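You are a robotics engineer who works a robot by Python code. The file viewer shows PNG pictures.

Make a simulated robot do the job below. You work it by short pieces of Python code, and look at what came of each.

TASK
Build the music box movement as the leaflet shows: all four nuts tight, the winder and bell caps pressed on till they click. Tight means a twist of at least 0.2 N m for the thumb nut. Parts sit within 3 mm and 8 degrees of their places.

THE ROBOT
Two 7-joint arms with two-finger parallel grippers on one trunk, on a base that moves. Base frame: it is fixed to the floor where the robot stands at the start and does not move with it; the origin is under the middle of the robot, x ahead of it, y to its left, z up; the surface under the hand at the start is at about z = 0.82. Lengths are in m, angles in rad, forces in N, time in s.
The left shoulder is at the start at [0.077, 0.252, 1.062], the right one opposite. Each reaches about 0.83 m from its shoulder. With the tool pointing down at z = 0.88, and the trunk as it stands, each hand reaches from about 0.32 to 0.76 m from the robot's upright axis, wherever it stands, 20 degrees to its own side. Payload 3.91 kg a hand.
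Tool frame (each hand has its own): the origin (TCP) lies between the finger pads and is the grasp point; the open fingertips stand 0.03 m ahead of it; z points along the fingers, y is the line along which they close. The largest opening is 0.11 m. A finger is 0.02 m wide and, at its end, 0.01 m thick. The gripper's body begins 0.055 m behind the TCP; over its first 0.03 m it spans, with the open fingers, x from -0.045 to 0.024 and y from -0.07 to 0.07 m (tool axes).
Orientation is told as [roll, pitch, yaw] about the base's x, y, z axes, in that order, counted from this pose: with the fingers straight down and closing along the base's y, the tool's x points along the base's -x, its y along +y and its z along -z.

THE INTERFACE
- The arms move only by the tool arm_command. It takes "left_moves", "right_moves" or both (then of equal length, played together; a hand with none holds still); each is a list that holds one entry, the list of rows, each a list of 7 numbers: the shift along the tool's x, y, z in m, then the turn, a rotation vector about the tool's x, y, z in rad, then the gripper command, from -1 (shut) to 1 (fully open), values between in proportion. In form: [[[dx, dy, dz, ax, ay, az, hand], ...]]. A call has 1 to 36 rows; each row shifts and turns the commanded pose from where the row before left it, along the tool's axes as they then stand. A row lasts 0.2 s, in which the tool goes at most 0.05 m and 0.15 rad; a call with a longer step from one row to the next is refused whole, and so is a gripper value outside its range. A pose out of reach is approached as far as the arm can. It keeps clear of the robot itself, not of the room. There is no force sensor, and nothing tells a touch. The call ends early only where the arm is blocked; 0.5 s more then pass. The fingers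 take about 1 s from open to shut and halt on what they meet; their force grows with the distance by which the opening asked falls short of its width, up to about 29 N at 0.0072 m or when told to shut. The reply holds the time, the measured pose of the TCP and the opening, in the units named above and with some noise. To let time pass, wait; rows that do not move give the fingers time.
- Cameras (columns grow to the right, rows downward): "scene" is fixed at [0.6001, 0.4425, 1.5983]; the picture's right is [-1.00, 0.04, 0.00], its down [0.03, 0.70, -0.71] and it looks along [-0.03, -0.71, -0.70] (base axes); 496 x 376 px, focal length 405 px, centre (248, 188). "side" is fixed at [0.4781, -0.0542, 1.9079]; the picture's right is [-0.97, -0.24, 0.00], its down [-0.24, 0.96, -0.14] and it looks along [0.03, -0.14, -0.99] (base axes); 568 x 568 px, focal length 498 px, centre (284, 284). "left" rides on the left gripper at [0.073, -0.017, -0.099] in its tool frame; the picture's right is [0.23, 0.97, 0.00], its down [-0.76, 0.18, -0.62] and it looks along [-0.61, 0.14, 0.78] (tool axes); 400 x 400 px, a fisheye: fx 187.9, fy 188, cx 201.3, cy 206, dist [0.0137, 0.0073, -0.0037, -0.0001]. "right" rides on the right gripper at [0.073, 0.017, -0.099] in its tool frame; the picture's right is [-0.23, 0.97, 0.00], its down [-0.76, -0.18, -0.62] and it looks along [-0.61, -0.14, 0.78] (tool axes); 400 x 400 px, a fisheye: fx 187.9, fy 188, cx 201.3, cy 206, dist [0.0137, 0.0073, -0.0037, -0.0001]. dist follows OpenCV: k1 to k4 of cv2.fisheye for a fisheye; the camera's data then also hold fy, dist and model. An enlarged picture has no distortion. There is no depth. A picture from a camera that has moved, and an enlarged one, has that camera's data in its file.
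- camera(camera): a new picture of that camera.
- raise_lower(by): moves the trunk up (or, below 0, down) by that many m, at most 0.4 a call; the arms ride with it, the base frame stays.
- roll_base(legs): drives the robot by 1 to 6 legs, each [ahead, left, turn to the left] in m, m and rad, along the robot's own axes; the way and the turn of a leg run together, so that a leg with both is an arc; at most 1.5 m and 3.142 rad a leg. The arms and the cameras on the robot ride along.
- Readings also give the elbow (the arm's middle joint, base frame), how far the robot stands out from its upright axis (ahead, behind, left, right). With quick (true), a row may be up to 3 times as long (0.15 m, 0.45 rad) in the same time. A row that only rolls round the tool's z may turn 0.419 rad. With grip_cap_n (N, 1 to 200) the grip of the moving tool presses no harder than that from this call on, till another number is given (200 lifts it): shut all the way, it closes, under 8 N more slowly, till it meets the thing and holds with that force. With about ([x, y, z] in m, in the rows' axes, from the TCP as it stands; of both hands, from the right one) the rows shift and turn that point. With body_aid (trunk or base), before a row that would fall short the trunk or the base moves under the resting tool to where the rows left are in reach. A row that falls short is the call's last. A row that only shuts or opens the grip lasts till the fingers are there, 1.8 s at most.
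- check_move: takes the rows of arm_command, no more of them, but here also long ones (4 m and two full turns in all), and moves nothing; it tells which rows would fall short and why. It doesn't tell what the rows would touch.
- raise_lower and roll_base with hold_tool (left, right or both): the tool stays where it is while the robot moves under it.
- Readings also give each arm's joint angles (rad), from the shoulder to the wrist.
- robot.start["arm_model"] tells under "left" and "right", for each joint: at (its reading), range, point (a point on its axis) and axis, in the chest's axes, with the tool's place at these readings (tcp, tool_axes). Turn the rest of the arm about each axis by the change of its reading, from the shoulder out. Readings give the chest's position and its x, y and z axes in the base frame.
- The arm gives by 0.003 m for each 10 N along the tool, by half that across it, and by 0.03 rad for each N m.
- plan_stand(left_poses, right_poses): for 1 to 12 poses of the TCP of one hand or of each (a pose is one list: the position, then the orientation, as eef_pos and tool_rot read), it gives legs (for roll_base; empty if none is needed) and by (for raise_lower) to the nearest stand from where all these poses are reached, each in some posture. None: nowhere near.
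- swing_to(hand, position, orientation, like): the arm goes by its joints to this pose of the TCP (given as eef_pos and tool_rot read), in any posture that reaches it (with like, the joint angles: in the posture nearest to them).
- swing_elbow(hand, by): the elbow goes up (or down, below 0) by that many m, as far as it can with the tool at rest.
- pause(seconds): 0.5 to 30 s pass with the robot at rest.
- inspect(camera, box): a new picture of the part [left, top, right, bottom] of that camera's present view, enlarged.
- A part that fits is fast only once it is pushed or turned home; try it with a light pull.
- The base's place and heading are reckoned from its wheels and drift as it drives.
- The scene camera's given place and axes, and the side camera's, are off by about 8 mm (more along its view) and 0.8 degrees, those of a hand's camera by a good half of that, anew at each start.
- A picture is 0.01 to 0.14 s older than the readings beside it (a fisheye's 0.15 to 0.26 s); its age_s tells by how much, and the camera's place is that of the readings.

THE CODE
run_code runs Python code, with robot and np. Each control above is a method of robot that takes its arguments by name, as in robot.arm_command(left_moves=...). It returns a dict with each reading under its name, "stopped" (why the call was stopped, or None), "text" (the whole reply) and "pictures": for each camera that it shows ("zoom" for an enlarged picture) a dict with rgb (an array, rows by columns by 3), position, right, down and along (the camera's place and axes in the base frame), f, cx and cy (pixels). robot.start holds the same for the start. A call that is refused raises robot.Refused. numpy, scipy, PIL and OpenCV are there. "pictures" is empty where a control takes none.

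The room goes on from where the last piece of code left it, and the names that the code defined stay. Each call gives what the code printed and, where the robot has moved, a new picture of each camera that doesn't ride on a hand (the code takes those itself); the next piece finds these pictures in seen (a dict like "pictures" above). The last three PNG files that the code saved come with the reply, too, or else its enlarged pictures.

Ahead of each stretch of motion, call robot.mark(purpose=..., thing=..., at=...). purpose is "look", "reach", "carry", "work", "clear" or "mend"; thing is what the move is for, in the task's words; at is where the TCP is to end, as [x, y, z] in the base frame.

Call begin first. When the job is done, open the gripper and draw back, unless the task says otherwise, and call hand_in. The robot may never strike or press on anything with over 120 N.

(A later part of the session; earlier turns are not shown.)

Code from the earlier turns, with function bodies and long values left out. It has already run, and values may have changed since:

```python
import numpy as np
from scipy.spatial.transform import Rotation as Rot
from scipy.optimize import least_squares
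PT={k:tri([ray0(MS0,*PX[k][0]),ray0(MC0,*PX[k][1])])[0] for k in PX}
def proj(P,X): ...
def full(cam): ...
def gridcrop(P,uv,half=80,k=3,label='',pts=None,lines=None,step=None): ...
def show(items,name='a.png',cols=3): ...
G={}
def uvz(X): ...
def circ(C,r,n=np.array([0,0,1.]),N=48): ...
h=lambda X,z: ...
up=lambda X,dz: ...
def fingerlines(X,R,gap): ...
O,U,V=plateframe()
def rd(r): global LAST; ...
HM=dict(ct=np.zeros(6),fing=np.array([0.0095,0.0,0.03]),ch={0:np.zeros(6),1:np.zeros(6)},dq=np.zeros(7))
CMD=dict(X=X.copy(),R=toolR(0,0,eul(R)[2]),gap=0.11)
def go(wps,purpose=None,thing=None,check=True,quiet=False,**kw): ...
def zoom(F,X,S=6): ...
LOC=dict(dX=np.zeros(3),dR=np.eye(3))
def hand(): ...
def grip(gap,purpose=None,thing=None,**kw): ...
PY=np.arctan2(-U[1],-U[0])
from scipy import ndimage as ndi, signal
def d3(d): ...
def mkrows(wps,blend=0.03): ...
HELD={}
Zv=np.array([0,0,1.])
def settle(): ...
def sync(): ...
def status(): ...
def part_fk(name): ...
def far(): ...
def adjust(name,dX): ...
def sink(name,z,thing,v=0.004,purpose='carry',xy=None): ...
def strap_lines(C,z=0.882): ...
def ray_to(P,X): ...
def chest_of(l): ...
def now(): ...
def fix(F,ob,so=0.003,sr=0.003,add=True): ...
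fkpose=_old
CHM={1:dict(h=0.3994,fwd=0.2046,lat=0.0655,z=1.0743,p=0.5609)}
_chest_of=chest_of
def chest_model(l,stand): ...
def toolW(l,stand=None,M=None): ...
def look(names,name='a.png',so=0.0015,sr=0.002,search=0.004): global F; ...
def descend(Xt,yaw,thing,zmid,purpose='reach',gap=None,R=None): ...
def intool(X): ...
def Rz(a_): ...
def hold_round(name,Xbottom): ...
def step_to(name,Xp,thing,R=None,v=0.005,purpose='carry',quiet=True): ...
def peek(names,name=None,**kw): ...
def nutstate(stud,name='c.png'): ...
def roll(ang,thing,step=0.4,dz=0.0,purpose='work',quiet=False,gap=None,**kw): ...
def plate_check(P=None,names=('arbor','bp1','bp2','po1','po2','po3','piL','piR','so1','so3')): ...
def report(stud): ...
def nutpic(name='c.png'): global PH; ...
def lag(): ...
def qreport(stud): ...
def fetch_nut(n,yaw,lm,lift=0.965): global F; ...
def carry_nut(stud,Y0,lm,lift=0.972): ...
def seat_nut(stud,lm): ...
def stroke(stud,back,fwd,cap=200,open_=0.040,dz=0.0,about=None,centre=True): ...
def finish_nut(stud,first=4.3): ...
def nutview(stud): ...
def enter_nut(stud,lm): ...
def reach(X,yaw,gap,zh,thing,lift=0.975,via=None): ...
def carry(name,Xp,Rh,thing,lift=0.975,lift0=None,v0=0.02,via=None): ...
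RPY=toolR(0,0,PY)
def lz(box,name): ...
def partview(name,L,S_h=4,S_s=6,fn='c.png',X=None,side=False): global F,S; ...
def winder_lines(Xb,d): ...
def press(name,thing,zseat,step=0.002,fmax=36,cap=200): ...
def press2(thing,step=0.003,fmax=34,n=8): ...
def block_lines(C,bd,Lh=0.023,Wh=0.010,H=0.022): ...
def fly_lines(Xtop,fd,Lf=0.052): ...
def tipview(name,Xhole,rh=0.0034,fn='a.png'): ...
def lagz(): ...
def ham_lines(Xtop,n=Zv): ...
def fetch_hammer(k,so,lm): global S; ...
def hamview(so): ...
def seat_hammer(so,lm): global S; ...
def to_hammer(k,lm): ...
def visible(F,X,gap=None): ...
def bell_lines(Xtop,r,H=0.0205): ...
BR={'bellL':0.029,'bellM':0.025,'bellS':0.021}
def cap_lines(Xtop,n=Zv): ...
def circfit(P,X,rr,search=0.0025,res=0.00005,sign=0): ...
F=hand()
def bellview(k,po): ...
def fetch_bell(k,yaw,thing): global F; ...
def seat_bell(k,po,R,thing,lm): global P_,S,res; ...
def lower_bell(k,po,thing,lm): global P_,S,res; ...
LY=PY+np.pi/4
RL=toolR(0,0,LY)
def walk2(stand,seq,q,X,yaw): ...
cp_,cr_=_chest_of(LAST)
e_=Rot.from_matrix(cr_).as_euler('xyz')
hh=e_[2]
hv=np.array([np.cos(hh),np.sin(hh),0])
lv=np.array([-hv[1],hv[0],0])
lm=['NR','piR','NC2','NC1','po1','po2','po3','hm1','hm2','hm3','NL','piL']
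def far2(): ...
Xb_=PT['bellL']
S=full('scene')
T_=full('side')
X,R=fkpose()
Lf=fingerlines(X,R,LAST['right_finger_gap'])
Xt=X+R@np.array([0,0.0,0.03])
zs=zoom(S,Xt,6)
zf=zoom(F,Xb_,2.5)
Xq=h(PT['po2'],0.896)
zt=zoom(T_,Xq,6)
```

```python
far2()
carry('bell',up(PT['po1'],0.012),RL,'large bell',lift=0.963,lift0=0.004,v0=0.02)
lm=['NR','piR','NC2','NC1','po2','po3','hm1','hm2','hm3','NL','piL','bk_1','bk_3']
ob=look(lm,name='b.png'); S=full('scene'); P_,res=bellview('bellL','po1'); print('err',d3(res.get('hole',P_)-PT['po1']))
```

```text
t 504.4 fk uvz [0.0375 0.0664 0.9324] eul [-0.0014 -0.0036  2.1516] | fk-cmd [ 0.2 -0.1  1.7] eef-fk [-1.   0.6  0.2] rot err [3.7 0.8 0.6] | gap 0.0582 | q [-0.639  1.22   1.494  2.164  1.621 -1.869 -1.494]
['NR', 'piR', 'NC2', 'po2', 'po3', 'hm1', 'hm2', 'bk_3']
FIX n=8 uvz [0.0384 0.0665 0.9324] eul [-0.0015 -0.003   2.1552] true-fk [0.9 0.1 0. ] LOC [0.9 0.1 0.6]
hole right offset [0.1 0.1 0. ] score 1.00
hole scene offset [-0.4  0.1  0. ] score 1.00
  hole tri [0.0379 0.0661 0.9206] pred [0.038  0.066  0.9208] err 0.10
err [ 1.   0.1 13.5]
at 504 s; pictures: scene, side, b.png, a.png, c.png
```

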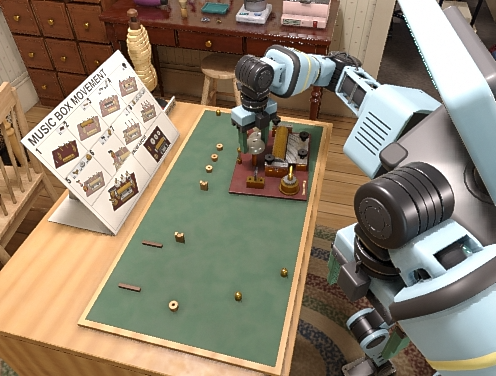

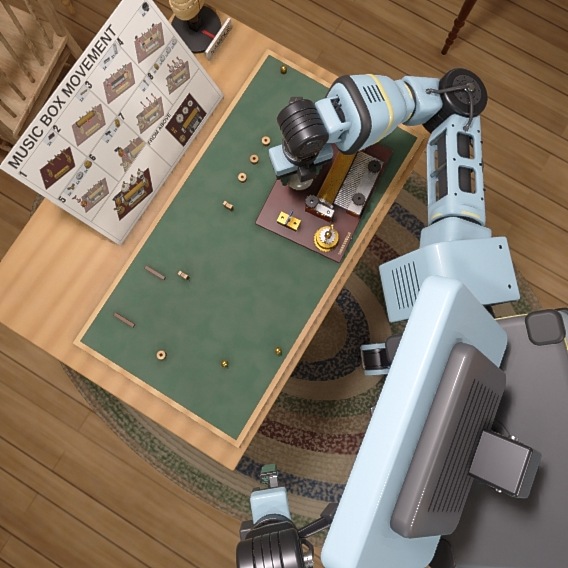

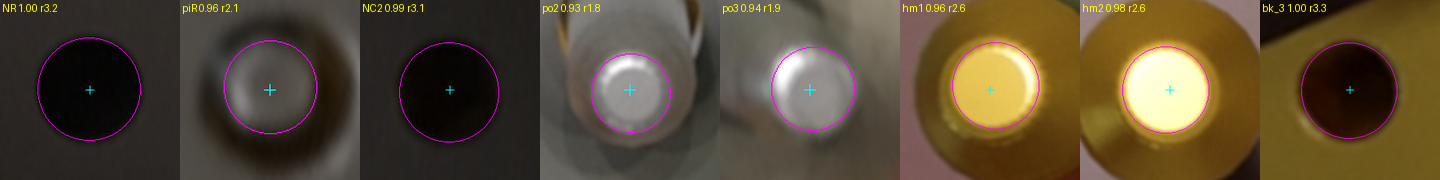

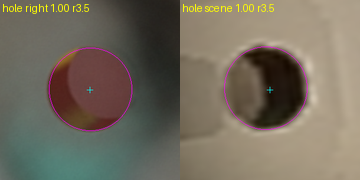

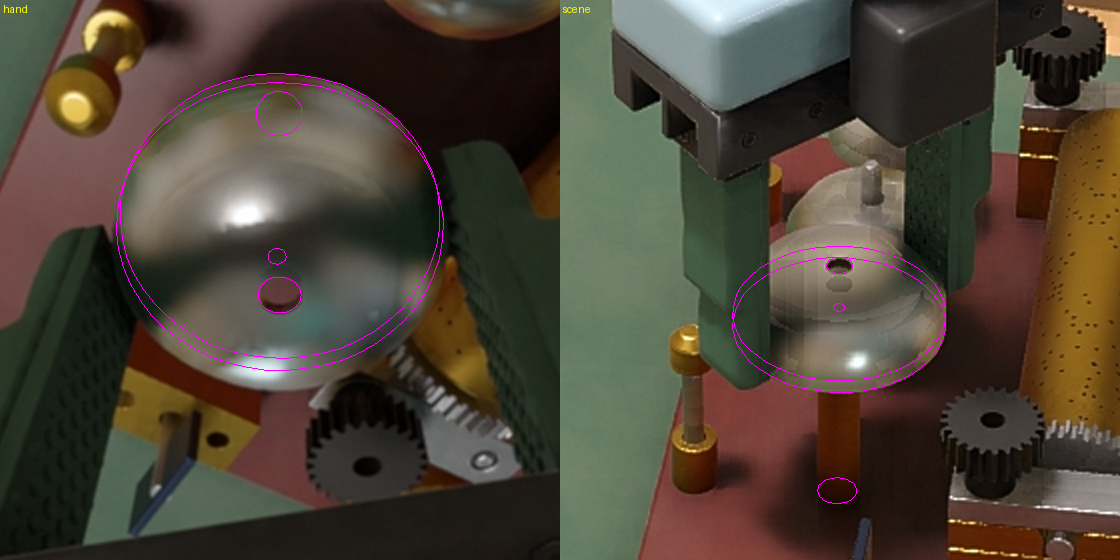

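```python
lm=['NR','piR','NC2','po2','po3','hm1','hm2','bk_3']
print(seat_bell('bellL','po1',RL,'large bell',lm))
```

```text
t 505.5 fk uvz [0.038  0.0671 0.9246] eul [0.0034 0.003  2.1533] | fk-cmd [0.6 0.8 0. ] eef-fk [-0.9  0.9 -0.7] rot err [-4.4  1.1  2.3] | gap 0.0582 | q [-0.646  1.218  1.473  2.169  1.602 -1.85  -1.492]
['NR', 'piR', 'NC2', 'po2', 'po3', 'hm1', 'hm2', 'bk_3']
FIX n=8 uvz [0.0375 0.0674 0.9244] eul [0.0036 0.0035 2.1544] true-fk [-0.4  0.3 -0.1] LOC [0.5 0.4 0.5]
hole right offset [-0.  -0.2  0. ] score 1.00
hole scene offset [-0.1  0.   0. ] score 1.00
  hole tri [0.0371 0.067  0.9127] pred [0.0372 0.067  0.9127] err 0.10
err [0.2 1.  5.5]
t 506.4 fk uvz [0.0364 0.0659 0.916 ] eul [0.0039 0.0042 2.1566] | fk-cmd [-0.7  0.2 -0.4] eef-fk [ 2.  -0.8  0.4] rot err [-5.6  1.   5.6] | gap 0.0582 | q [-0.651  1.21   1.45   2.18   1.587 -1.827 -1.492]
part [0.036  0.0655 0.9042]
t 507.2 fk uvz [0.0366 0.066  0.9082] eul [0.0036 0.0032 2.1543] | fk-cmd [-1.1 -0.  -0.6] eef-fk [ 1.8 -0.5  0.1] rot err [-4.7  1.3  3.3] | gap 0.0582 | q [-0.656  1.204  1.429  2.182  1.573 -1.805 -1.494]
part [0.0361 0.0656 0.8964]
t 507.7 fk uvz [0.0366 0.066  0.9082] eul [0.0036 0.0032 2.1563] | fk-cmd [-1.1 -0.1 -0.5] eef-fk [ 1.8 -0.6  0.1] rot err [-4.6  1.2  5.3] | gap 0.0582 | q [-0.656  1.204  1.429  2.182  1.573 -1.805 -1.496]
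['NR', 'piR', 'NC2', 'po2', 'po3', 'hm1', 'hm2']
FIX n=7 uvz [0.037  0.0661 0.9084] eul [0.0033 0.0034 2.1547] true-fk [0.5 0.  0.2] LOC [0.9 0.5 0.7]
hole right offset [ 0.  -0.1  0. ] score 0.75
hole scene offset [0.  0.1 0. ] score 0.95
  hole tri [0.0366 0.0657 0.8967] pred [0.0366 0.0656 0.8966] err 0.06
err [ -0.3  -0.3 -10.4]
True
at 508 s; pictures: scene, side, a.png, c.png
```

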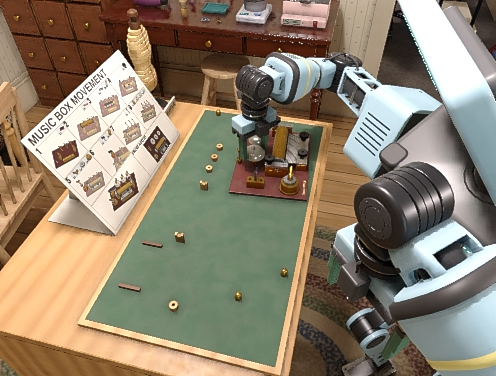

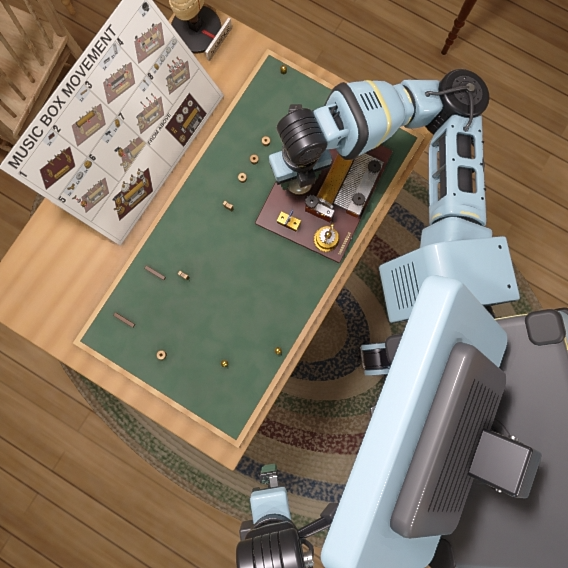

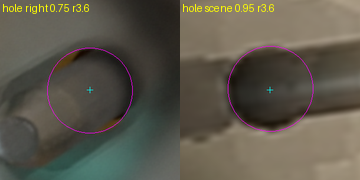

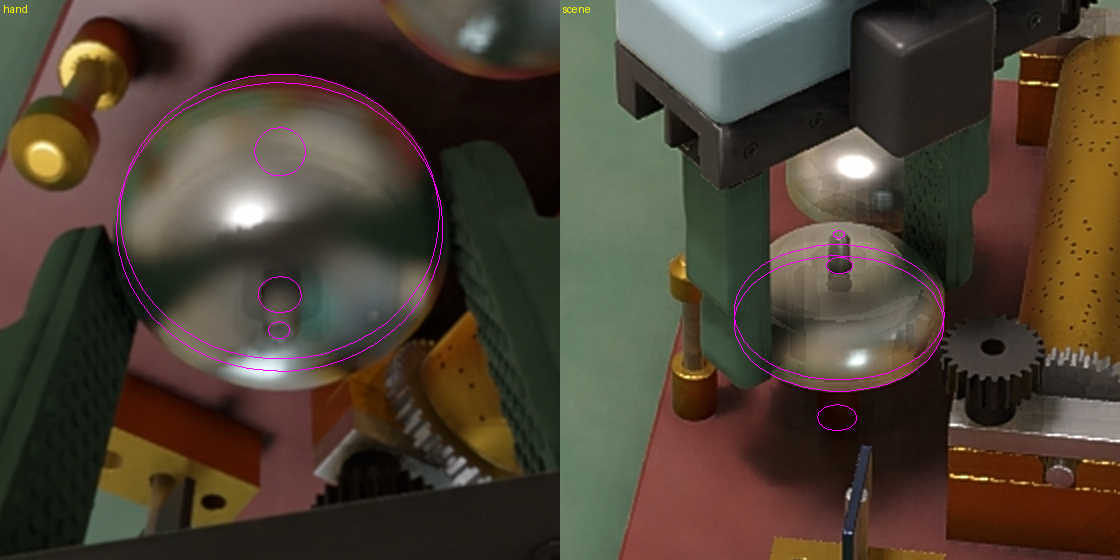

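```python
def cap_pts(Xb,n=Zv,r=0.0075,hc=0.0122):
    pts=[circ(Xb,r,n,32)]
    for a in np.radians([0,15,30,45,60,75,89]): pts.append(circ(Xb+n*(hc+r*np.sin(a)),r*np.cos(a),n,32))
    return np.vstack(pts)
def cap_lines(Xb,n=Zv): return [circ(Xb,0.0075,n),circ(Xb+0.0122*n,0.0075,n),circ(Xb+0.0192*n,0.0027,n)]
def brass(z,X,thr=0.52):
    im=ndi.gaussian_filter(z['rgb'].astype(np.float32),(0.7,0.7,0)); m=(im[...,2]+2)/(im[...,1]+2)<thr
    m=ndi.binary_opening(m,iterations=1); lab,n=ndi.label(m); u,v=proj(z,X); 
    yy,xx=np.mgrid[:m.shape[0],:m.shape[1]]; near=lab[(np.hypot(xx-u,yy-v)<12)&m]
    k=np.bincount(near).argmax(); y,x=np.nonzero(lab==k); return np.c_[x+0.5,y+0.5]
def fitcap(Xb,cams):
    ang=np.radians(np.arange(0,360,10)); D=np.c_[np.cos(ang),np.sin(ang)]; Z=[zoom(P,up(Xb,0.01),6) for P in cams]; Sp=[(brass(z,up(Xb,0.007))@D.T).max(0)+0.4 for z in Z]
    f=lambda x:np.concatenate([(proj(z,cap_pts(Xb+x))@D.T).max(0)-s for z,s in zip(Z,Sp)])
    s=least_squares(f,np.zeros(3),x_scale=1e-3,loss='soft_l1',f_scale=0.7); X=Xb+s.x
    print('cap',np.round(X,4),'shift',d3(s.x),'res',np.round(np.abs(f(s.x)).mean(),2)); return X,[gridcrop(z,proj(z,up(X,0.01)),45,4,'',lines=cap_lines(X)) for z in Z]
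S=full('scene'); T_=full('side'); it=[]; CAP={}
for k in ('cap1','cap2','cap3'):
    CAP[k],v=fitcap(h(G[k],0.829),[S,T_]); it+=v
show(it[0::2]+it[1::2],'a.png',3)
```

```text
cap [ 0.6391 -0.6836  0.83  ] shift [1.4 1.  1. ] res 0.58
cap [ 0.6007 -0.0057  0.8296] shift [-0.8  0.4  0.6] res 0.9
cap [ 0.497  -0.0585  0.8295] shift [-0.1  0.1  0.5] res 0.48
at 508 s; pictures: a.png
```

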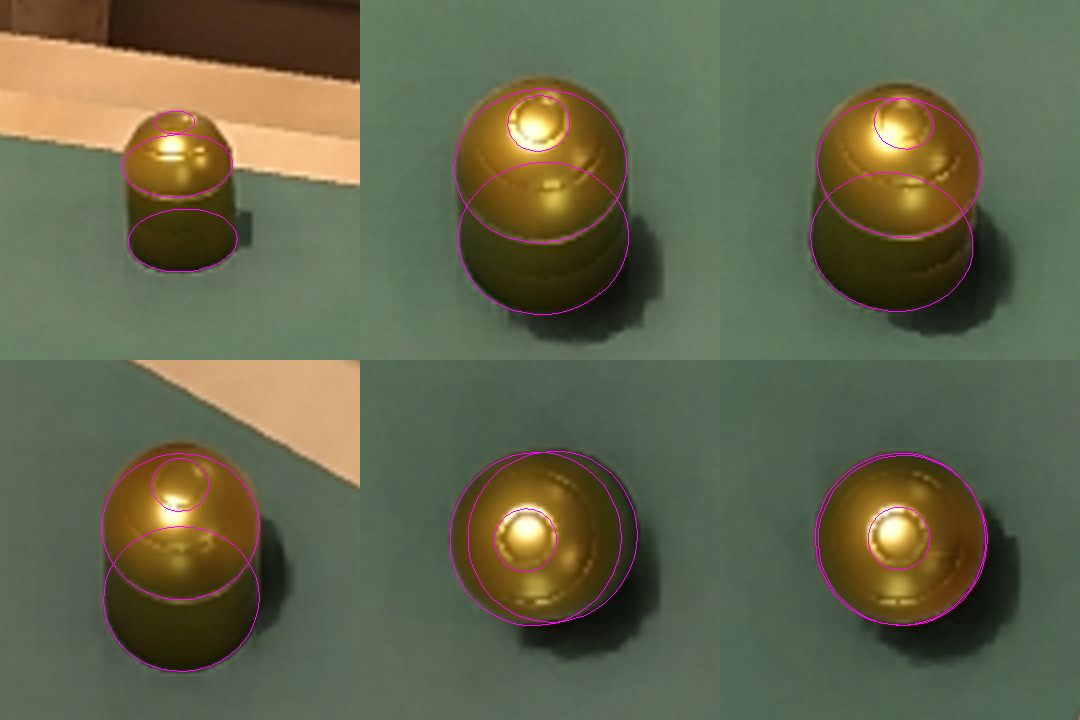

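```python
sync(); grip(0.065,'clear','large bell')
far2(); X0=CMD['X'].copy(); Xc=CAP['cap1']
go([dict(X=h(X0,0.957),v=0.025,b=0.010),dict(X=h(X0+0.03*U+0.025*V,0.958),gap=0.030,b=0.015),dict(X=h(Xc,0.95),yaw=PY,b=0.035),dict(X=h(Xc,0.887),v=0.025)],'reach','bell cap',quiet=True); settle()
def capfix(Xc):
    # place of the hand from the cap's own outline in the hand camera, height from the scene camera's view of the fingers
    global F,S
    F=hand(); S=full('scene'); z=zoom(F,up(Xc,0.01),6)
    ang=np.radians(np.arange(0,360,10)); D=np.c_[np.cos(ang),np.sin(ang)]; s_=(brass(z,up(Xc,0.012))@D.T).max(0)+0.4
    f=lambda x:(proj(z,cap_pts(Xc+np.r_[x,0]))@D.T).max(0)-s_
    s=least_squares(f,np.zeros(2),x_scale=1e-3,loss='soft_l1',f_scale=1.5); d=np.r_[s.x,0]; print('cap seen off by',d3(d),'res',np.round(np.abs(f(s.x)).mean(),2))
    X,R=fkpose(); Lf=fingerlines(X-d,R,LAST['right_finger_gap']); Xt=X+R@np.array([0,0.0,0.03]); zs=zoom(S,Xt,6)
    show([gridcrop(z,proj(z,up(Xc,0.01)),140,2,'hand',lines=cap_lines(Xc+d)),gridcrop(zs,proj(zs,Xt),140,2,'scene',lines=Lf)],'a.png',2)
    return d
d=capfix(Xc)
T_=full('side'); it=[]
for k,po in (('bellL','po1'),('bellM','po2'),('bellS','po3')):
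    Xq=h(PT[po],0.896)
    for P in (S,T_): z=zoom(P,Xq,6); it.append(gridcrop(z,proj(z,up(Xq,-0.008)),100,2,k,lines=bell_lines(Xq,BR[k],0.0202)))
show(it[0::2]+it[1::2],'b.png',3)
```

```text
t 508.0 fk uvz [0.037  0.066  0.9085] eul [0.0032 0.0034 2.1547] | fk-cmd [ 0.  -0.   0.1] eef-fk [-0.   0.  -0.1] rot err [ 0.  -0.1 -0. ] | gap 0.0657 | q [-0.656  1.204  1.429  2.182  1.573 -1.805 -1.496]
t 511.4 fk uvz [0.2754 0.2176 0.8863] eul [-0.0008  0.0005  1.3662] | fk-cmd [-0.1  0.3 -0.7] eef-fk [1.  0.6 1.4] rot err [-0.7 -0.7  0.6] | gap 0.0296 | q [-0.745  1.447  1.424  0.974  1.475 -1.649 -1.686]
cap seen off by [-0.2 -0.7  0. ] res 1.38
at 511 s; pictures: scene, side, a.png, b.png
```

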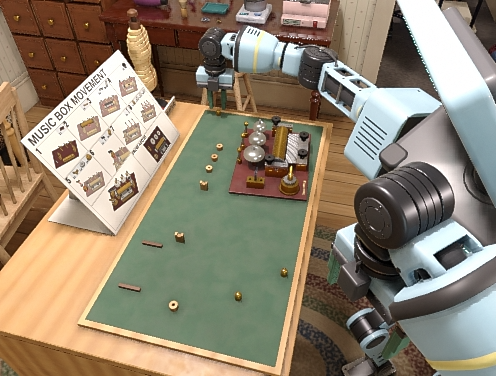

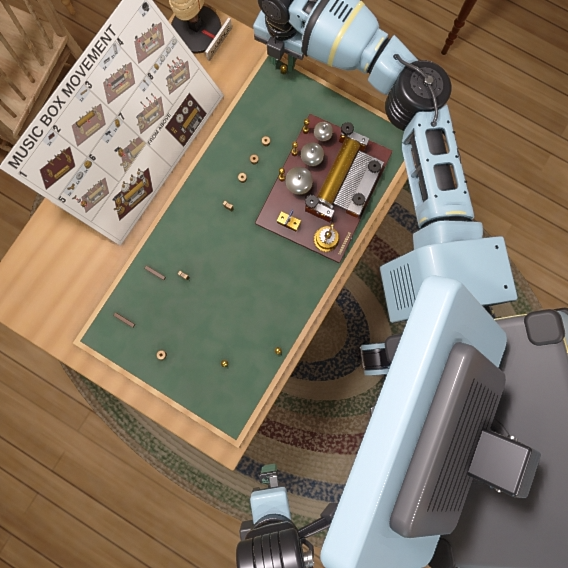

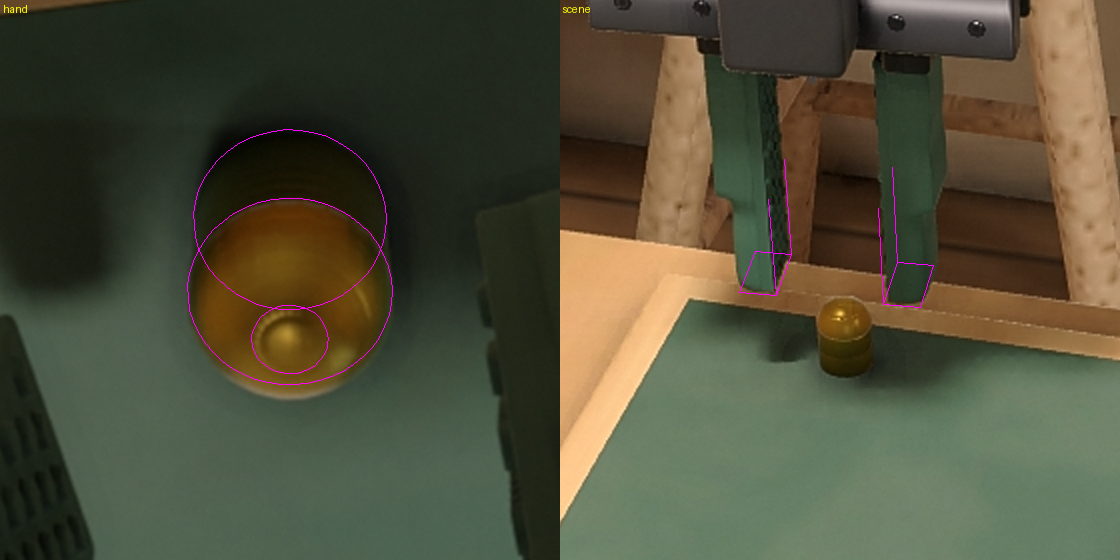

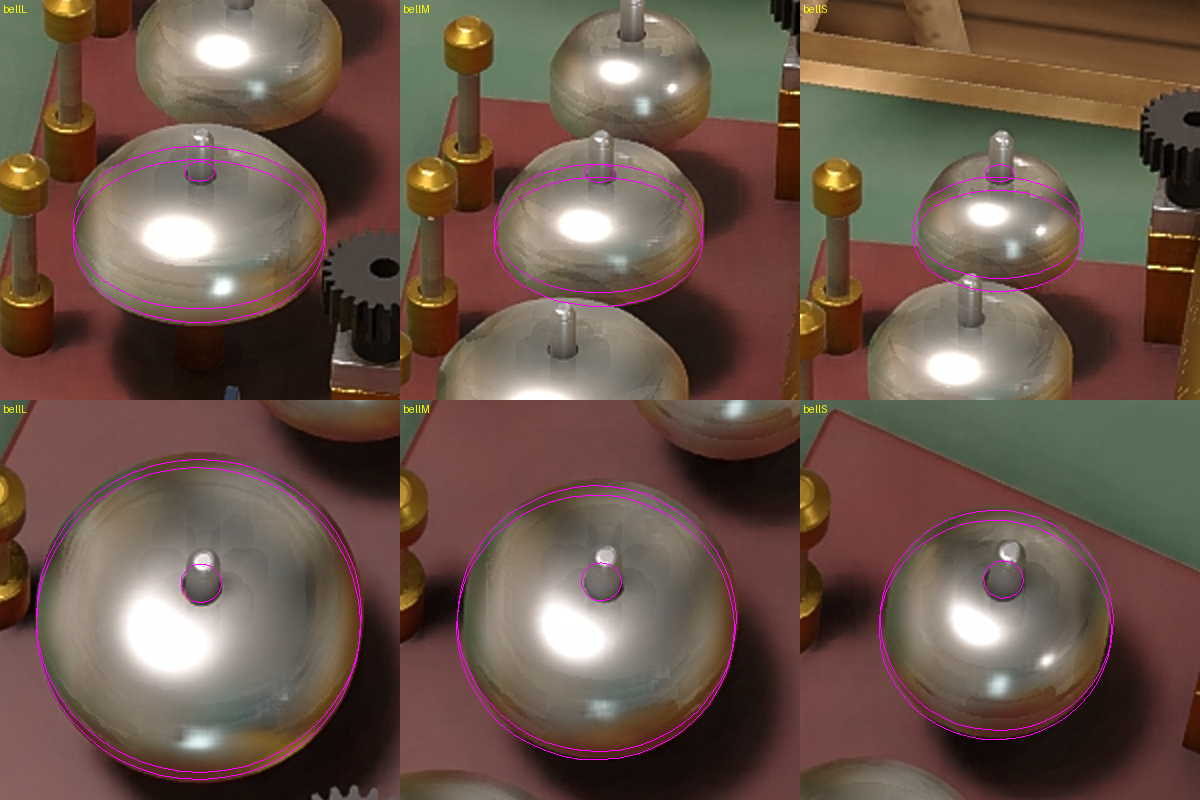

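```python
def capin(po,fit=True):
    global S
    S=full('scene'); P_,R_=part_fk('cap'); Xt,Rt=fkpose(); n=-Rt[:,2]
    Z=[zoom(F,up(P_,0.01),6),zoom(S,up(P_,0.01),6)]
    if fit:
        ang=np.radians([-105,-97,-90,-83,-75,75,83,90,97,105]); D=np.c_[np.cos(ang),np.sin(ang)]
        try:
            Sp=[(brass(z,up(P_,0.011))@D.T).max(0)+0.4 for z in Z]
            f=lambda x:np.concatenate([((proj(z,cap_pts(P_+Rt[:,0]*x[0]+Zv*x[1],n))@D.T).max(0)-s)*w for z,s,w in zip(Z,Sp,(0.35,1))]+[x/0.002])
            s=least_squares(f,np.zeros(2),x_scale=1e-3,loss='cauchy',f_scale=0.7); dd=Rt[:,0]*s.x[0]+Zv*s.x[1]; print('in-hand shift',d3(dd),'res',np.round(f(s.x)[:-2],1))
            if np.linalg.norm(dd)<0.003: adjust('cap',dd)
        except Exception as e: print('fit failed',e)
    P_,R_=part_fk('cap'); print('cap',uvz(P_),'err',d3(P_-PT[po]),'in tool',np.round(HELD['cap'][0]*1000,1))
    L=cap_lines(P_,n)+[circ(PT[po],0.0016)]
    show([gridcrop(Z[0],proj(Z[0],up(P_,0.01)),140,2,'hand',lines=L),gridcrop(Z[1],proj(Z[1],up(P_,0.006)),56,5,'scene',lines=L),gridcrop(Z[1],proj(Z[1],up(P_,0.006)),56,5,'scene')],'a.png',3)
    return P_
def fetch_cap(Xc,d,po,lm):
    LOC['dX']=LOC['dX']-d; sync()
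    descend(up(Xc,0.0335),PY,'bell cap',Xc[2]+0.039)
    grip(0.0,'reach','bell cap',grip_cap_n=15)
    hold_round('cap',Xc); t=HELD['cap'][0].copy(); print(t); t[1]=0; HELD['cap']=(t,HELD['cap'][1])
    far2(); carry('cap',up(PT[po],0.008),RPY,'bell cap',lift=0.968)
    ob=look(lm,name='b.png'); return capin(po)
lm=['NR','piR','NC2','NC1','hm3','hm2','po2','piL']
P_=fetch_cap(Xc,d,'po3',lm)
```

```text
t 512.1 fk uvz [0.2765 0.218  0.8687] eul [-0.0017  0.0009  1.3661] | fk-cmd [ 1.   0.8 -0.3] eef-fk [ 1.3 -1.5 -0.2] rot err [-1.2 -1.5  0.5] | gap 0.0296 | q [-0.756  1.443  1.368  0.974  1.513 -1.593 -1.686]
t 512.8 fk uvz [0.2754 0.2157 0.8642] eul [-0.0003  0.0015  1.3659] | fk-cmd [ 0.8 -0.8  0.5] eef-fk [ 0.9 -1.9  1. ] rot err [-1.5  0.   0.3] | gap 0.0296 | q [-0.757  1.433  1.356  0.993  1.518 -1.583 -1.676]
t 513.9 fk uvz [0.2754 0.2157 0.8642] eul [-0.0003  0.0015  1.3659] | fk-cmd [ 0.8 -0.8  0.5] eef-fk [ 0.9 -1.9  0.9] rot err [-1.5  0.   0.3] | gap 0.0143 | q [-0.757  1.433  1.356  0.993  1.518 -1.583 -1.676]
[ 0.0001 -0.0016  0.0342]
t 516.7 fk uvz [0.1595 0.0646 0.949 ] eul [-0.001  -0.0051  1.3654] | fk-cmd [-0.3 -1.3 -0.4] eef-fk [0.4 0.3 0.7] rot err [ 4.8 -2.  -0.2] | gap 0.0143 | q [-0.787  1.038  1.7    1.95   1.585 -1.911 -1.121]
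['NR', 'piR', 'NC2', 'hm3']
FIX n=4 uvz [0.1605 0.0652 0.9491] eul [-0.0035 -0.0046  1.3692] true-fk [0.9 0.5 0.1] LOC [0.9 0.5 0.7]
in-hand shift [-0.1 -0.  -1.2] res [ 0.4  0.3  0.6  0.4  0.2  0.6  0.3  0.5  0.3  0.2  0.1  0.3  0.6  0.2 -0.   0.2  0.1  0.4  0.1  0.3]
cap [0.1603 0.0653 0.9137] err [ 0.4 -0.7  6.6] in tool [-0.   0.  35.4]
at 517 s; pictures: scene, side, b.png, a.png
```

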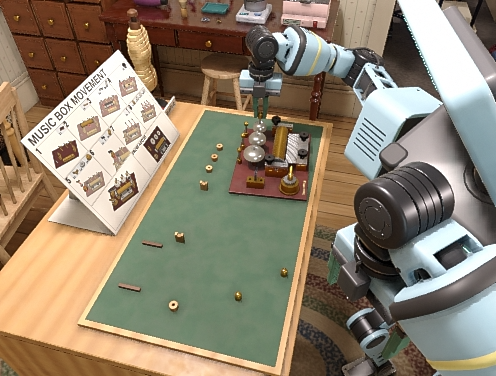

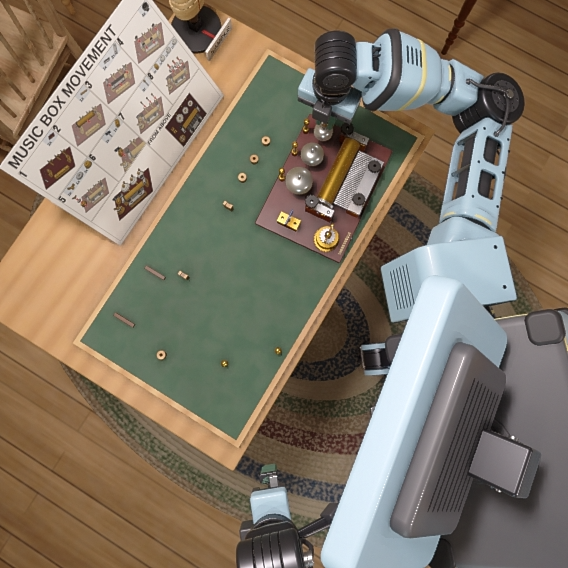

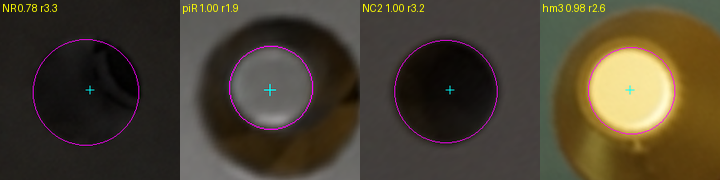

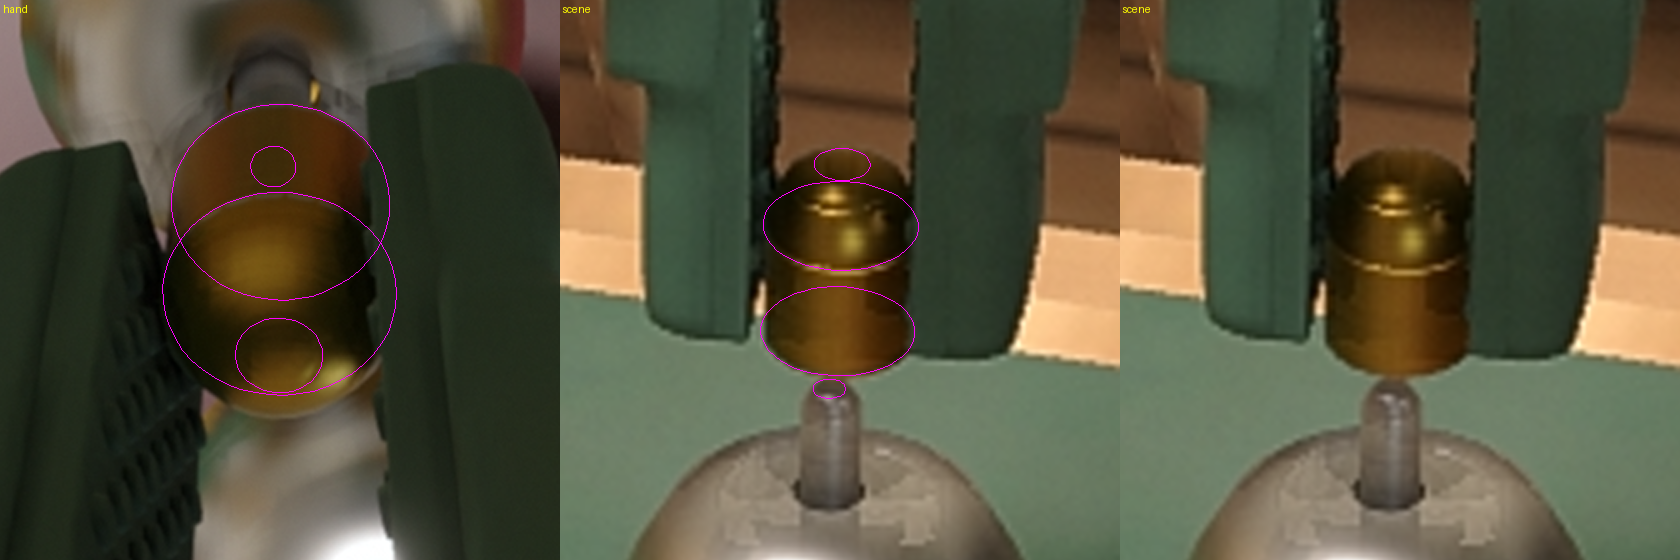

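```python
def seat_cap(po,lm):
    step_to('cap',up(PT[po],0.0015),'bell cap',v=0.004); settle()
    ob=peek(lm); P_=capin(po); e=P_-PT[po]
    if np.linalg.norm(e[:2])>0.0012: return False
    return lower_cap(po,lm)
def lower_cap(po,lm):
    l0=lagz(); sink('cap',0.902,'bell cap',v=0.003,xy=PT[po])
    if lagz()-l0>0.0016: settle(); peek(lm); capin(po); return False
    sink('cap',0.8962,'bell cap',v=0.004,xy=PT[po]); settle(); peek(lm); capin(po); return True
lm=['NR','piR','NC2','hm3']
print(seat_cap('po3',lm))
```

```text
t 517.8 fk uvz [0.1602 0.0672 0.9449] eul [-0.0022 -0.0051  1.3682] | fk-cmd [0.1 1.3 0.8] eef-fk [ 0.1  0.2 -0.1] rot err [ 0.8  1.2 -0.9] | gap 0.0143 | q [-0.787  1.04   1.686  1.946  1.58  -1.899 -1.122]
['NR', 'piR', 'NC2', 'hm3']
FIX n=4 uvz [0.1603 0.0673 0.9454] eul [-0.0031 -0.0047  1.3686] true-fk [0.  0.2 0.5] LOC [1.  0.7 1.2]
in-hand shift [-0.2 -0.  -0.2] res [ 0.3  0.2  0.3  0.3  0.4  0.6  0.4  0.3  0.2  0.2 -0.1  0.4  1.   0.4  0.  -0.   0.2  0.9  0.4  0.3]
cap [0.1599 0.0674 0.9097] err [-0.   1.5  2.6] in tool [-0.2  0.  35.6]
False
at 518 s; pictures: scene, side, a.png
```

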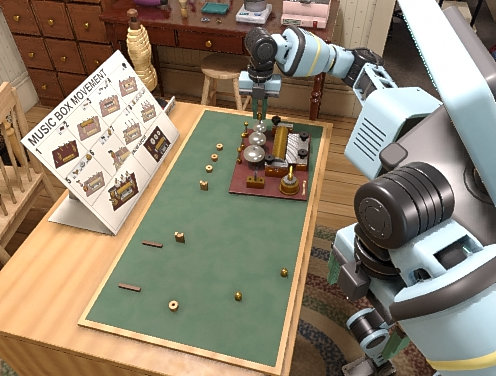

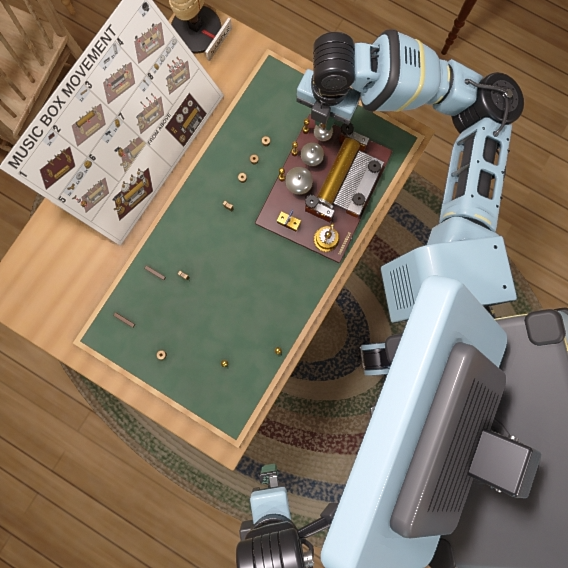

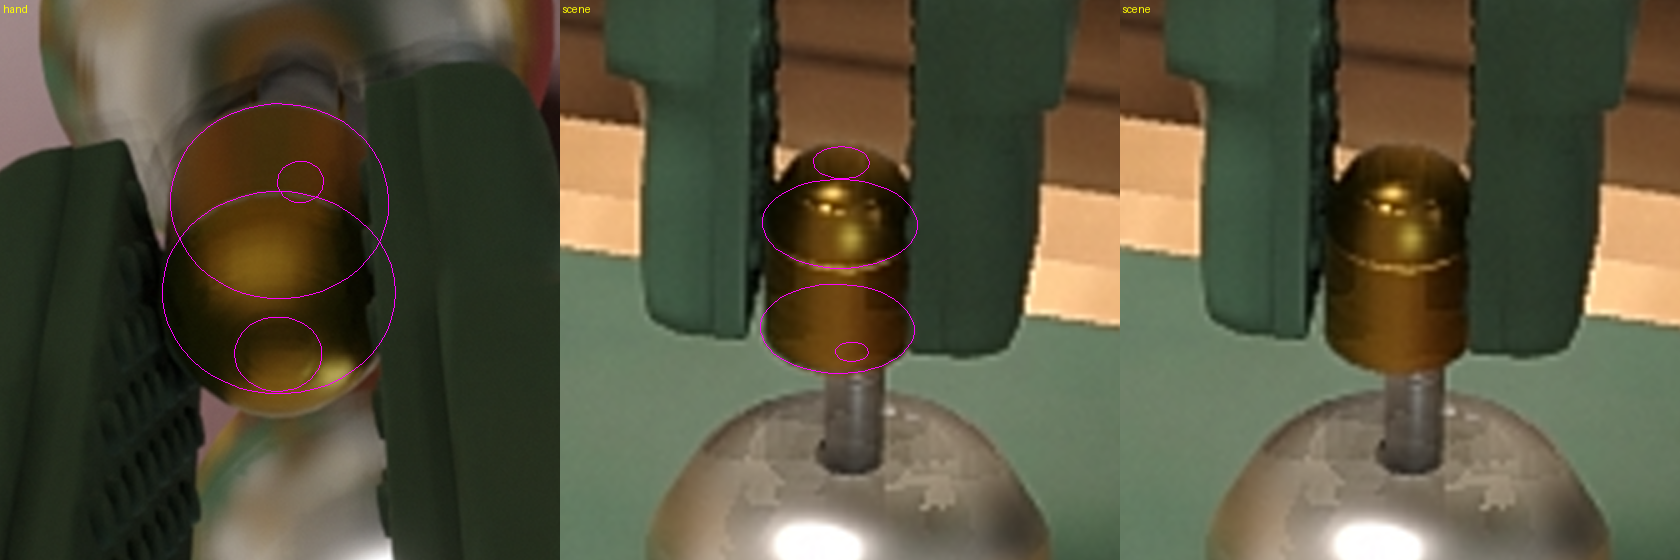

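```python
go([dict(X=CMD['X']-0.0008*V-0.0025*Zv,v=0.003)],'carry','bell cap'); e=part_fk('cap')[0]-PT['po3']; print(d3(e))
if np.linalg.norm(e[:2])<0.0013: print(lower_cap('po3',lm))
```

```text
t 518.5 fk uvz [0.1597 0.0666 0.9431] eul [-0.0018 -0.0037  1.3706] | fk-cmd [-0.4  1.5  1.5] eef-fk [ 0.3 -0.1  1. ] rot err [-0.5  1.9  1.4] | gap 0.0143 | q [-0.787  1.037  1.679  1.951  1.578 -1.894 -1.122]
[-0.5  0.6  0.3]
t 519.2 fk uvz [0.1607 0.0666 0.9385] eul [-0.0026 -0.0061  1.3697] | fk-cmd [0.2 2.1 2.4] eef-fk [-0.3 -0.1  0.2] rot err [1.7 0.6 0.5] | gap 0.0143 | q [-0.785  1.031  1.665  1.951  1.573 -1.881 -1.127]
part [0.1603 0.0667 0.9028]
t 519.8 fk uvz [0.1605 0.0665 0.9329] eul [-0.005  -0.0036  1.3697] | fk-cmd [0.3 2.6 3.4] eef-fk [-0.8 -1.5  0.1] rot err [-1.3 -1.3  0.6] | gap 0.0143 | q [-0.785  1.025  1.648  1.958  1.564 -1.864 -1.127]
part [0.1602 0.0666 0.8973]
t 520.3 fk uvz [0.1605 0.0665 0.9328] eul [-0.005  -0.0036  1.3697] | fk-cmd [0.3 2.7 3.3] eef-fk [-0.8 -1.5  0.2] rot err [-1.3 -1.2  0.6] | gap 0.0143 | q [-0.785  1.025  1.648  1.958  1.564 -1.864 -1.127]
['NR', 'piR', 'NC2', 'hm3']
FIX n=4 uvz [0.1606 0.0659 0.9325] eul [-0.0052 -0.003   1.3681] true-fk [ 0.1 -0.6 -0.3] LOC [1.1 0.1 0.9]
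in-hand shift [0.1 0.  0.2] res [ 0.5  0.5  0.6  0.5  0.6  0.9  0.7  0.7  0.5  0.3  0.3  0.3  0.6  0.2 -0.1 -0.   0.2  0.8  0.7  0.9]
cap [0.1604 0.0661 0.8971] err [  0.4   0.1 -10.1] in tool [-0.1  0.  35.5]
True
at 520 s; pictures: scene, side, a.png
```

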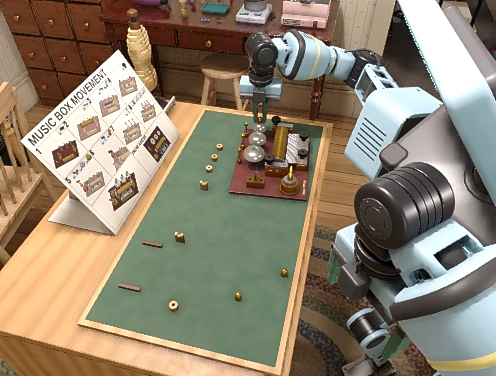

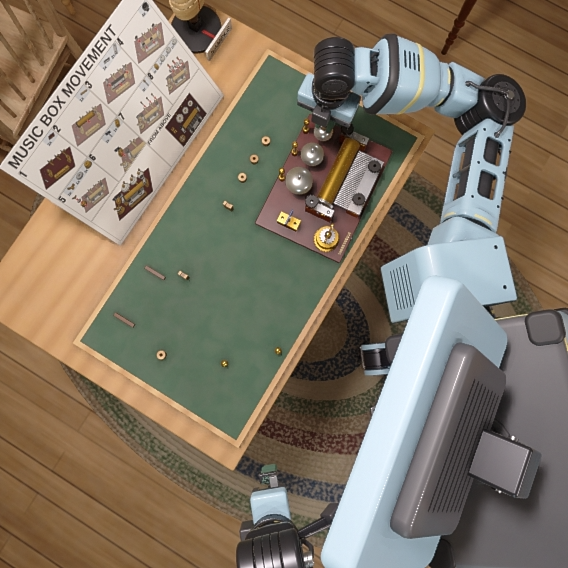

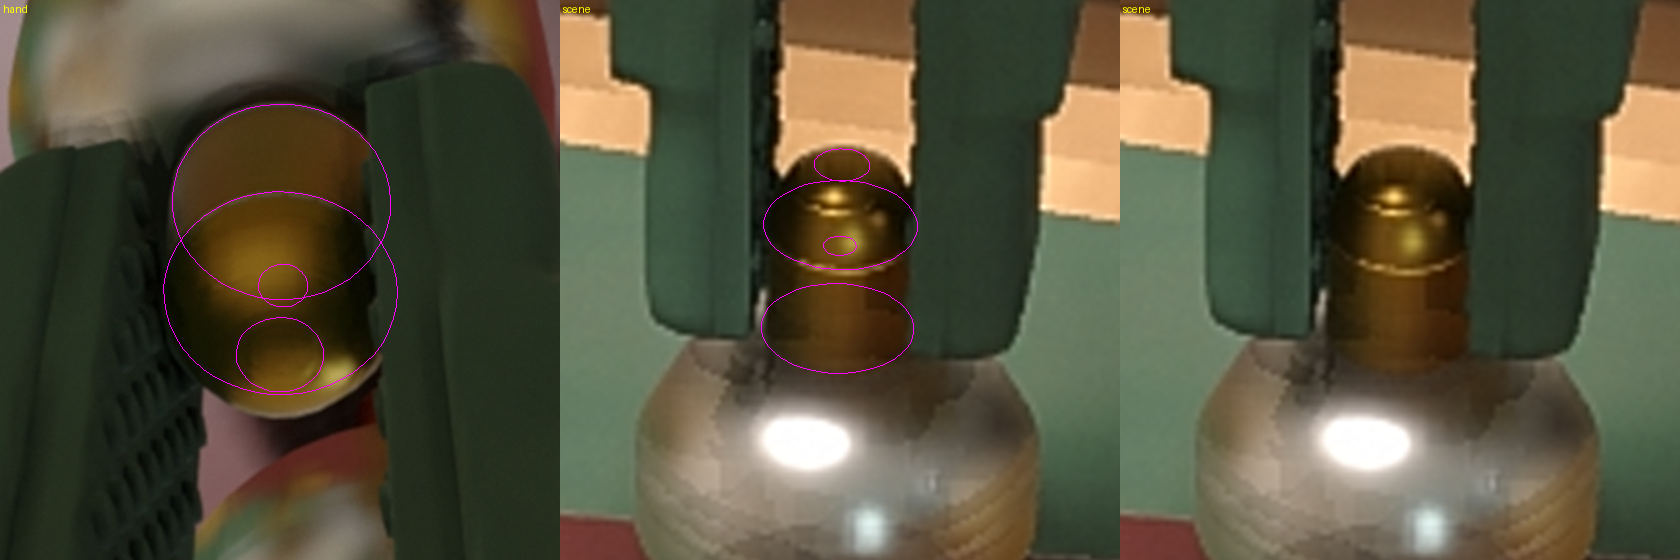

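```python
def press_cap(po,lm,steps=(0.003,0.003,0.002)):
    X=fkpose()[0]; off=np.clip((X-CMD['X'])[:2],-0.0006,0.0006); first=True
    for s in steps:
        Xn=up(CMD['X'],-s)
        if first: Xn[:2]=X[:2]-off; first=False
        go([dict(X=Xn,v=0.003)],'work','bell cap',quiet=True,grip_cap_n=200)
        z=part_fk('cap')[0][2]; print('cap z (unslipped) %.4f lag %.1f mm gap %.4f'%(z,lagz()*1000,LAST['right_finger_gap']),d3(fkpose()[0]-CMD['X']))
        if z<0.8930: break
    settle(); peek(lm); return capin(po)
P_=press_cap('po3',lm)
```

```text
cap z (unslipped) 0.8956 lag 4.5 mm gap 0.0139 [0.2 0.8 4.5]
cap z (unslipped) 0.8959 lag 7.9 mm gap 0.0139 [0.2 1.1 7.9]
cap z (unslipped) 0.8937 lag 7.7 mm gap 0.0140 [0.7 1.  7.7]
t 522.4 fk uvz [0.1608 0.0662 0.9291] eul [-0.0044 -0.0033  1.3662] | fk-cmd [0.7 1.  7.6] eef-fk [-0.7  0.1 -0.1] rot err [-1.5 -0.6 -3. ] | gap 0.0138 | q [-0.784  1.023  1.635  1.958  1.559 -1.854 -1.127]
['NR', 'piR', 'NC2', 'hm3']
FIX n=4 uvz [0.1601 0.0659 0.9295] eul [-0.0061 -0.0035  1.3677] true-fk [-0.7 -0.2  0.4] LOC [ 0.4 -0.1  1.3]
in-hand shift [0.1 0.  1.7] res [ 0.6  0.6  0.8 -0.  -1.4  0.4  0.2  0.1  0.1 -0.   0.3  0.2  0.3  0.2  0.1  0.4  1.1  2.   2.   2.4]
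cap [0.16   0.0661 0.8958] err [  0.1   0.2 -11.4] in tool [-0.  -0.  33.7]
at 522 s; pictures: scene, side, a.png
```

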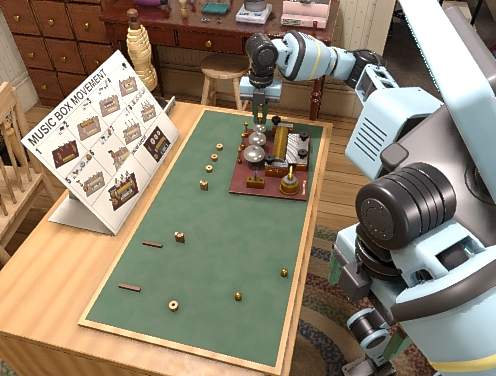

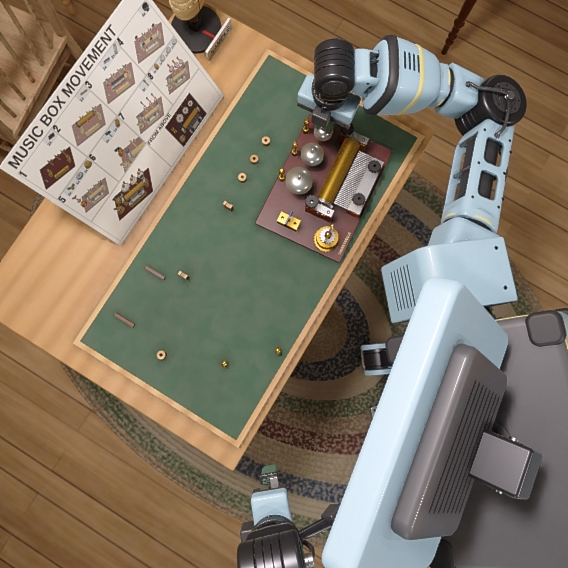

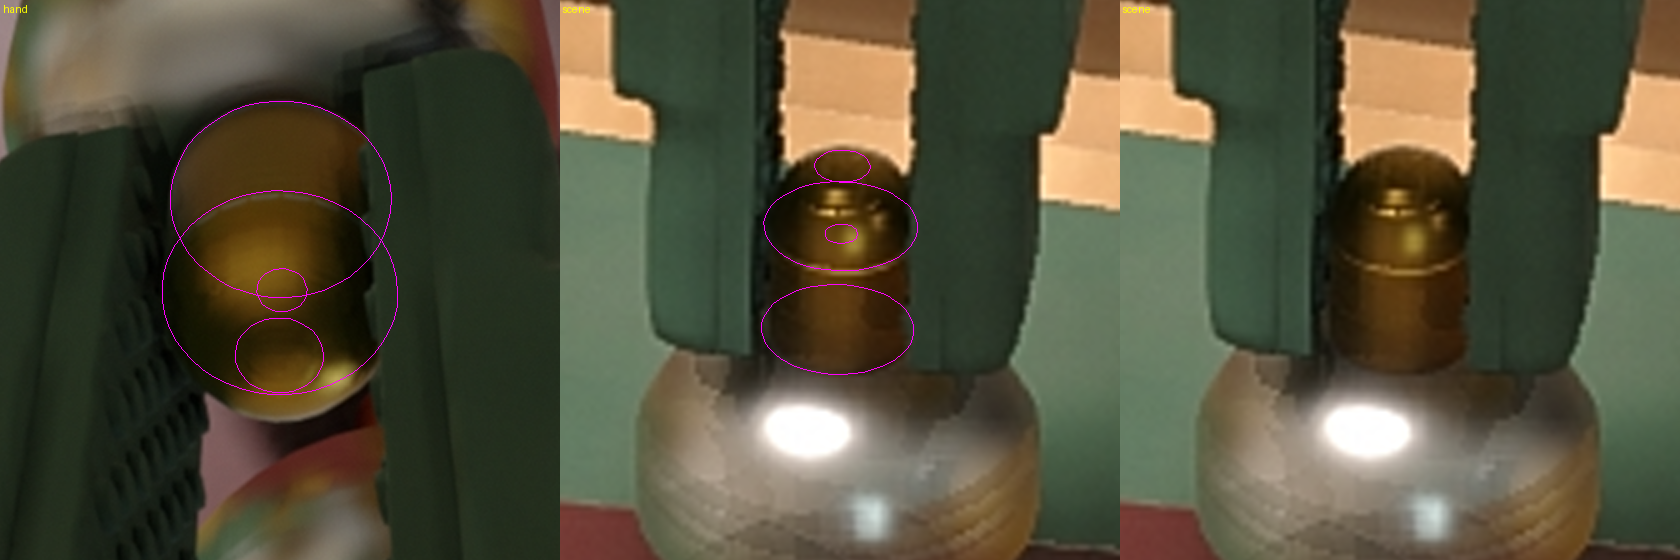

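```python
def pull_cap(po,lm):
    global S
    X=fkpose()[0]; z0=X[2]
    go([dict(X=X,v=0.005)],'work','bell cap',quiet=True)
    go([dict(X=up(X,0.0003),v=0.0002)],'work','bell cap',quiet=True,grip_cap_n=4)
    go([dict(X=up(X,0.0055),v=0.002)],'work','bell cap')
    settle(); peek(lm); S=full('scene'); print('hand rose %.1f mm'%((fkpose()[0][2]-z0)*1000))
    Xq=h(PT[po],0.896); Z=[zoom(F,up(Xq,0.01),6),zoom(S,up(Xq,0.01),6)]; L=cap_lines(Xq)
    show([gridcrop(Z[0],proj(Z[0],up(Xq,0.01)),140,2,'hand',lines=L),gridcrop(Z[1],proj(Z[1],up(Xq,0.006)),56,5,'scene',lines=L),gridcrop(Z[1],proj(Z[1],up(Xq,0.006)),56,5,'scene')],'a.png',3)
pull_cap('po3',lm)
```

```text
t 524.5 fk uvz [0.1602 0.0657 0.9347] eul [-0.0037 -0.0057  1.3683] | fk-cmd [ 0.1 -0.2 -0.3] eef-fk [ 1.2  0.1 -0.6] rot err [ 1.  -0.4 -0.9] | gap 0.0146 | q [-0.778  1.028  1.649  1.953  1.566 -1.874 -1.127]
t 525.0 fk uvz [0.1608 0.0657 0.9354] eul [-0.0033 -0.0064  1.3664] | fk-cmd [ 0.7 -0.3  0.4] eef-fk [ 0.7  0.1 -1. ] rot err [ 1.9 -0.1 -2.7] | gap 0.0145 | q [-0.778  1.028  1.651  1.951  1.567 -1.876 -1.127]
['NR', 'piR', 'NC2', 'hm3']
FIX n=4 uvz [0.1614 0.066  0.9347] eul [-0.0024 -0.0066  1.3671] true-fk [ 0.7  0.3 -0.7] LOC [1.1 0.2 0.6]
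hand rose 5.2 mm
at 525 s; pictures: scene, side, a.png
```

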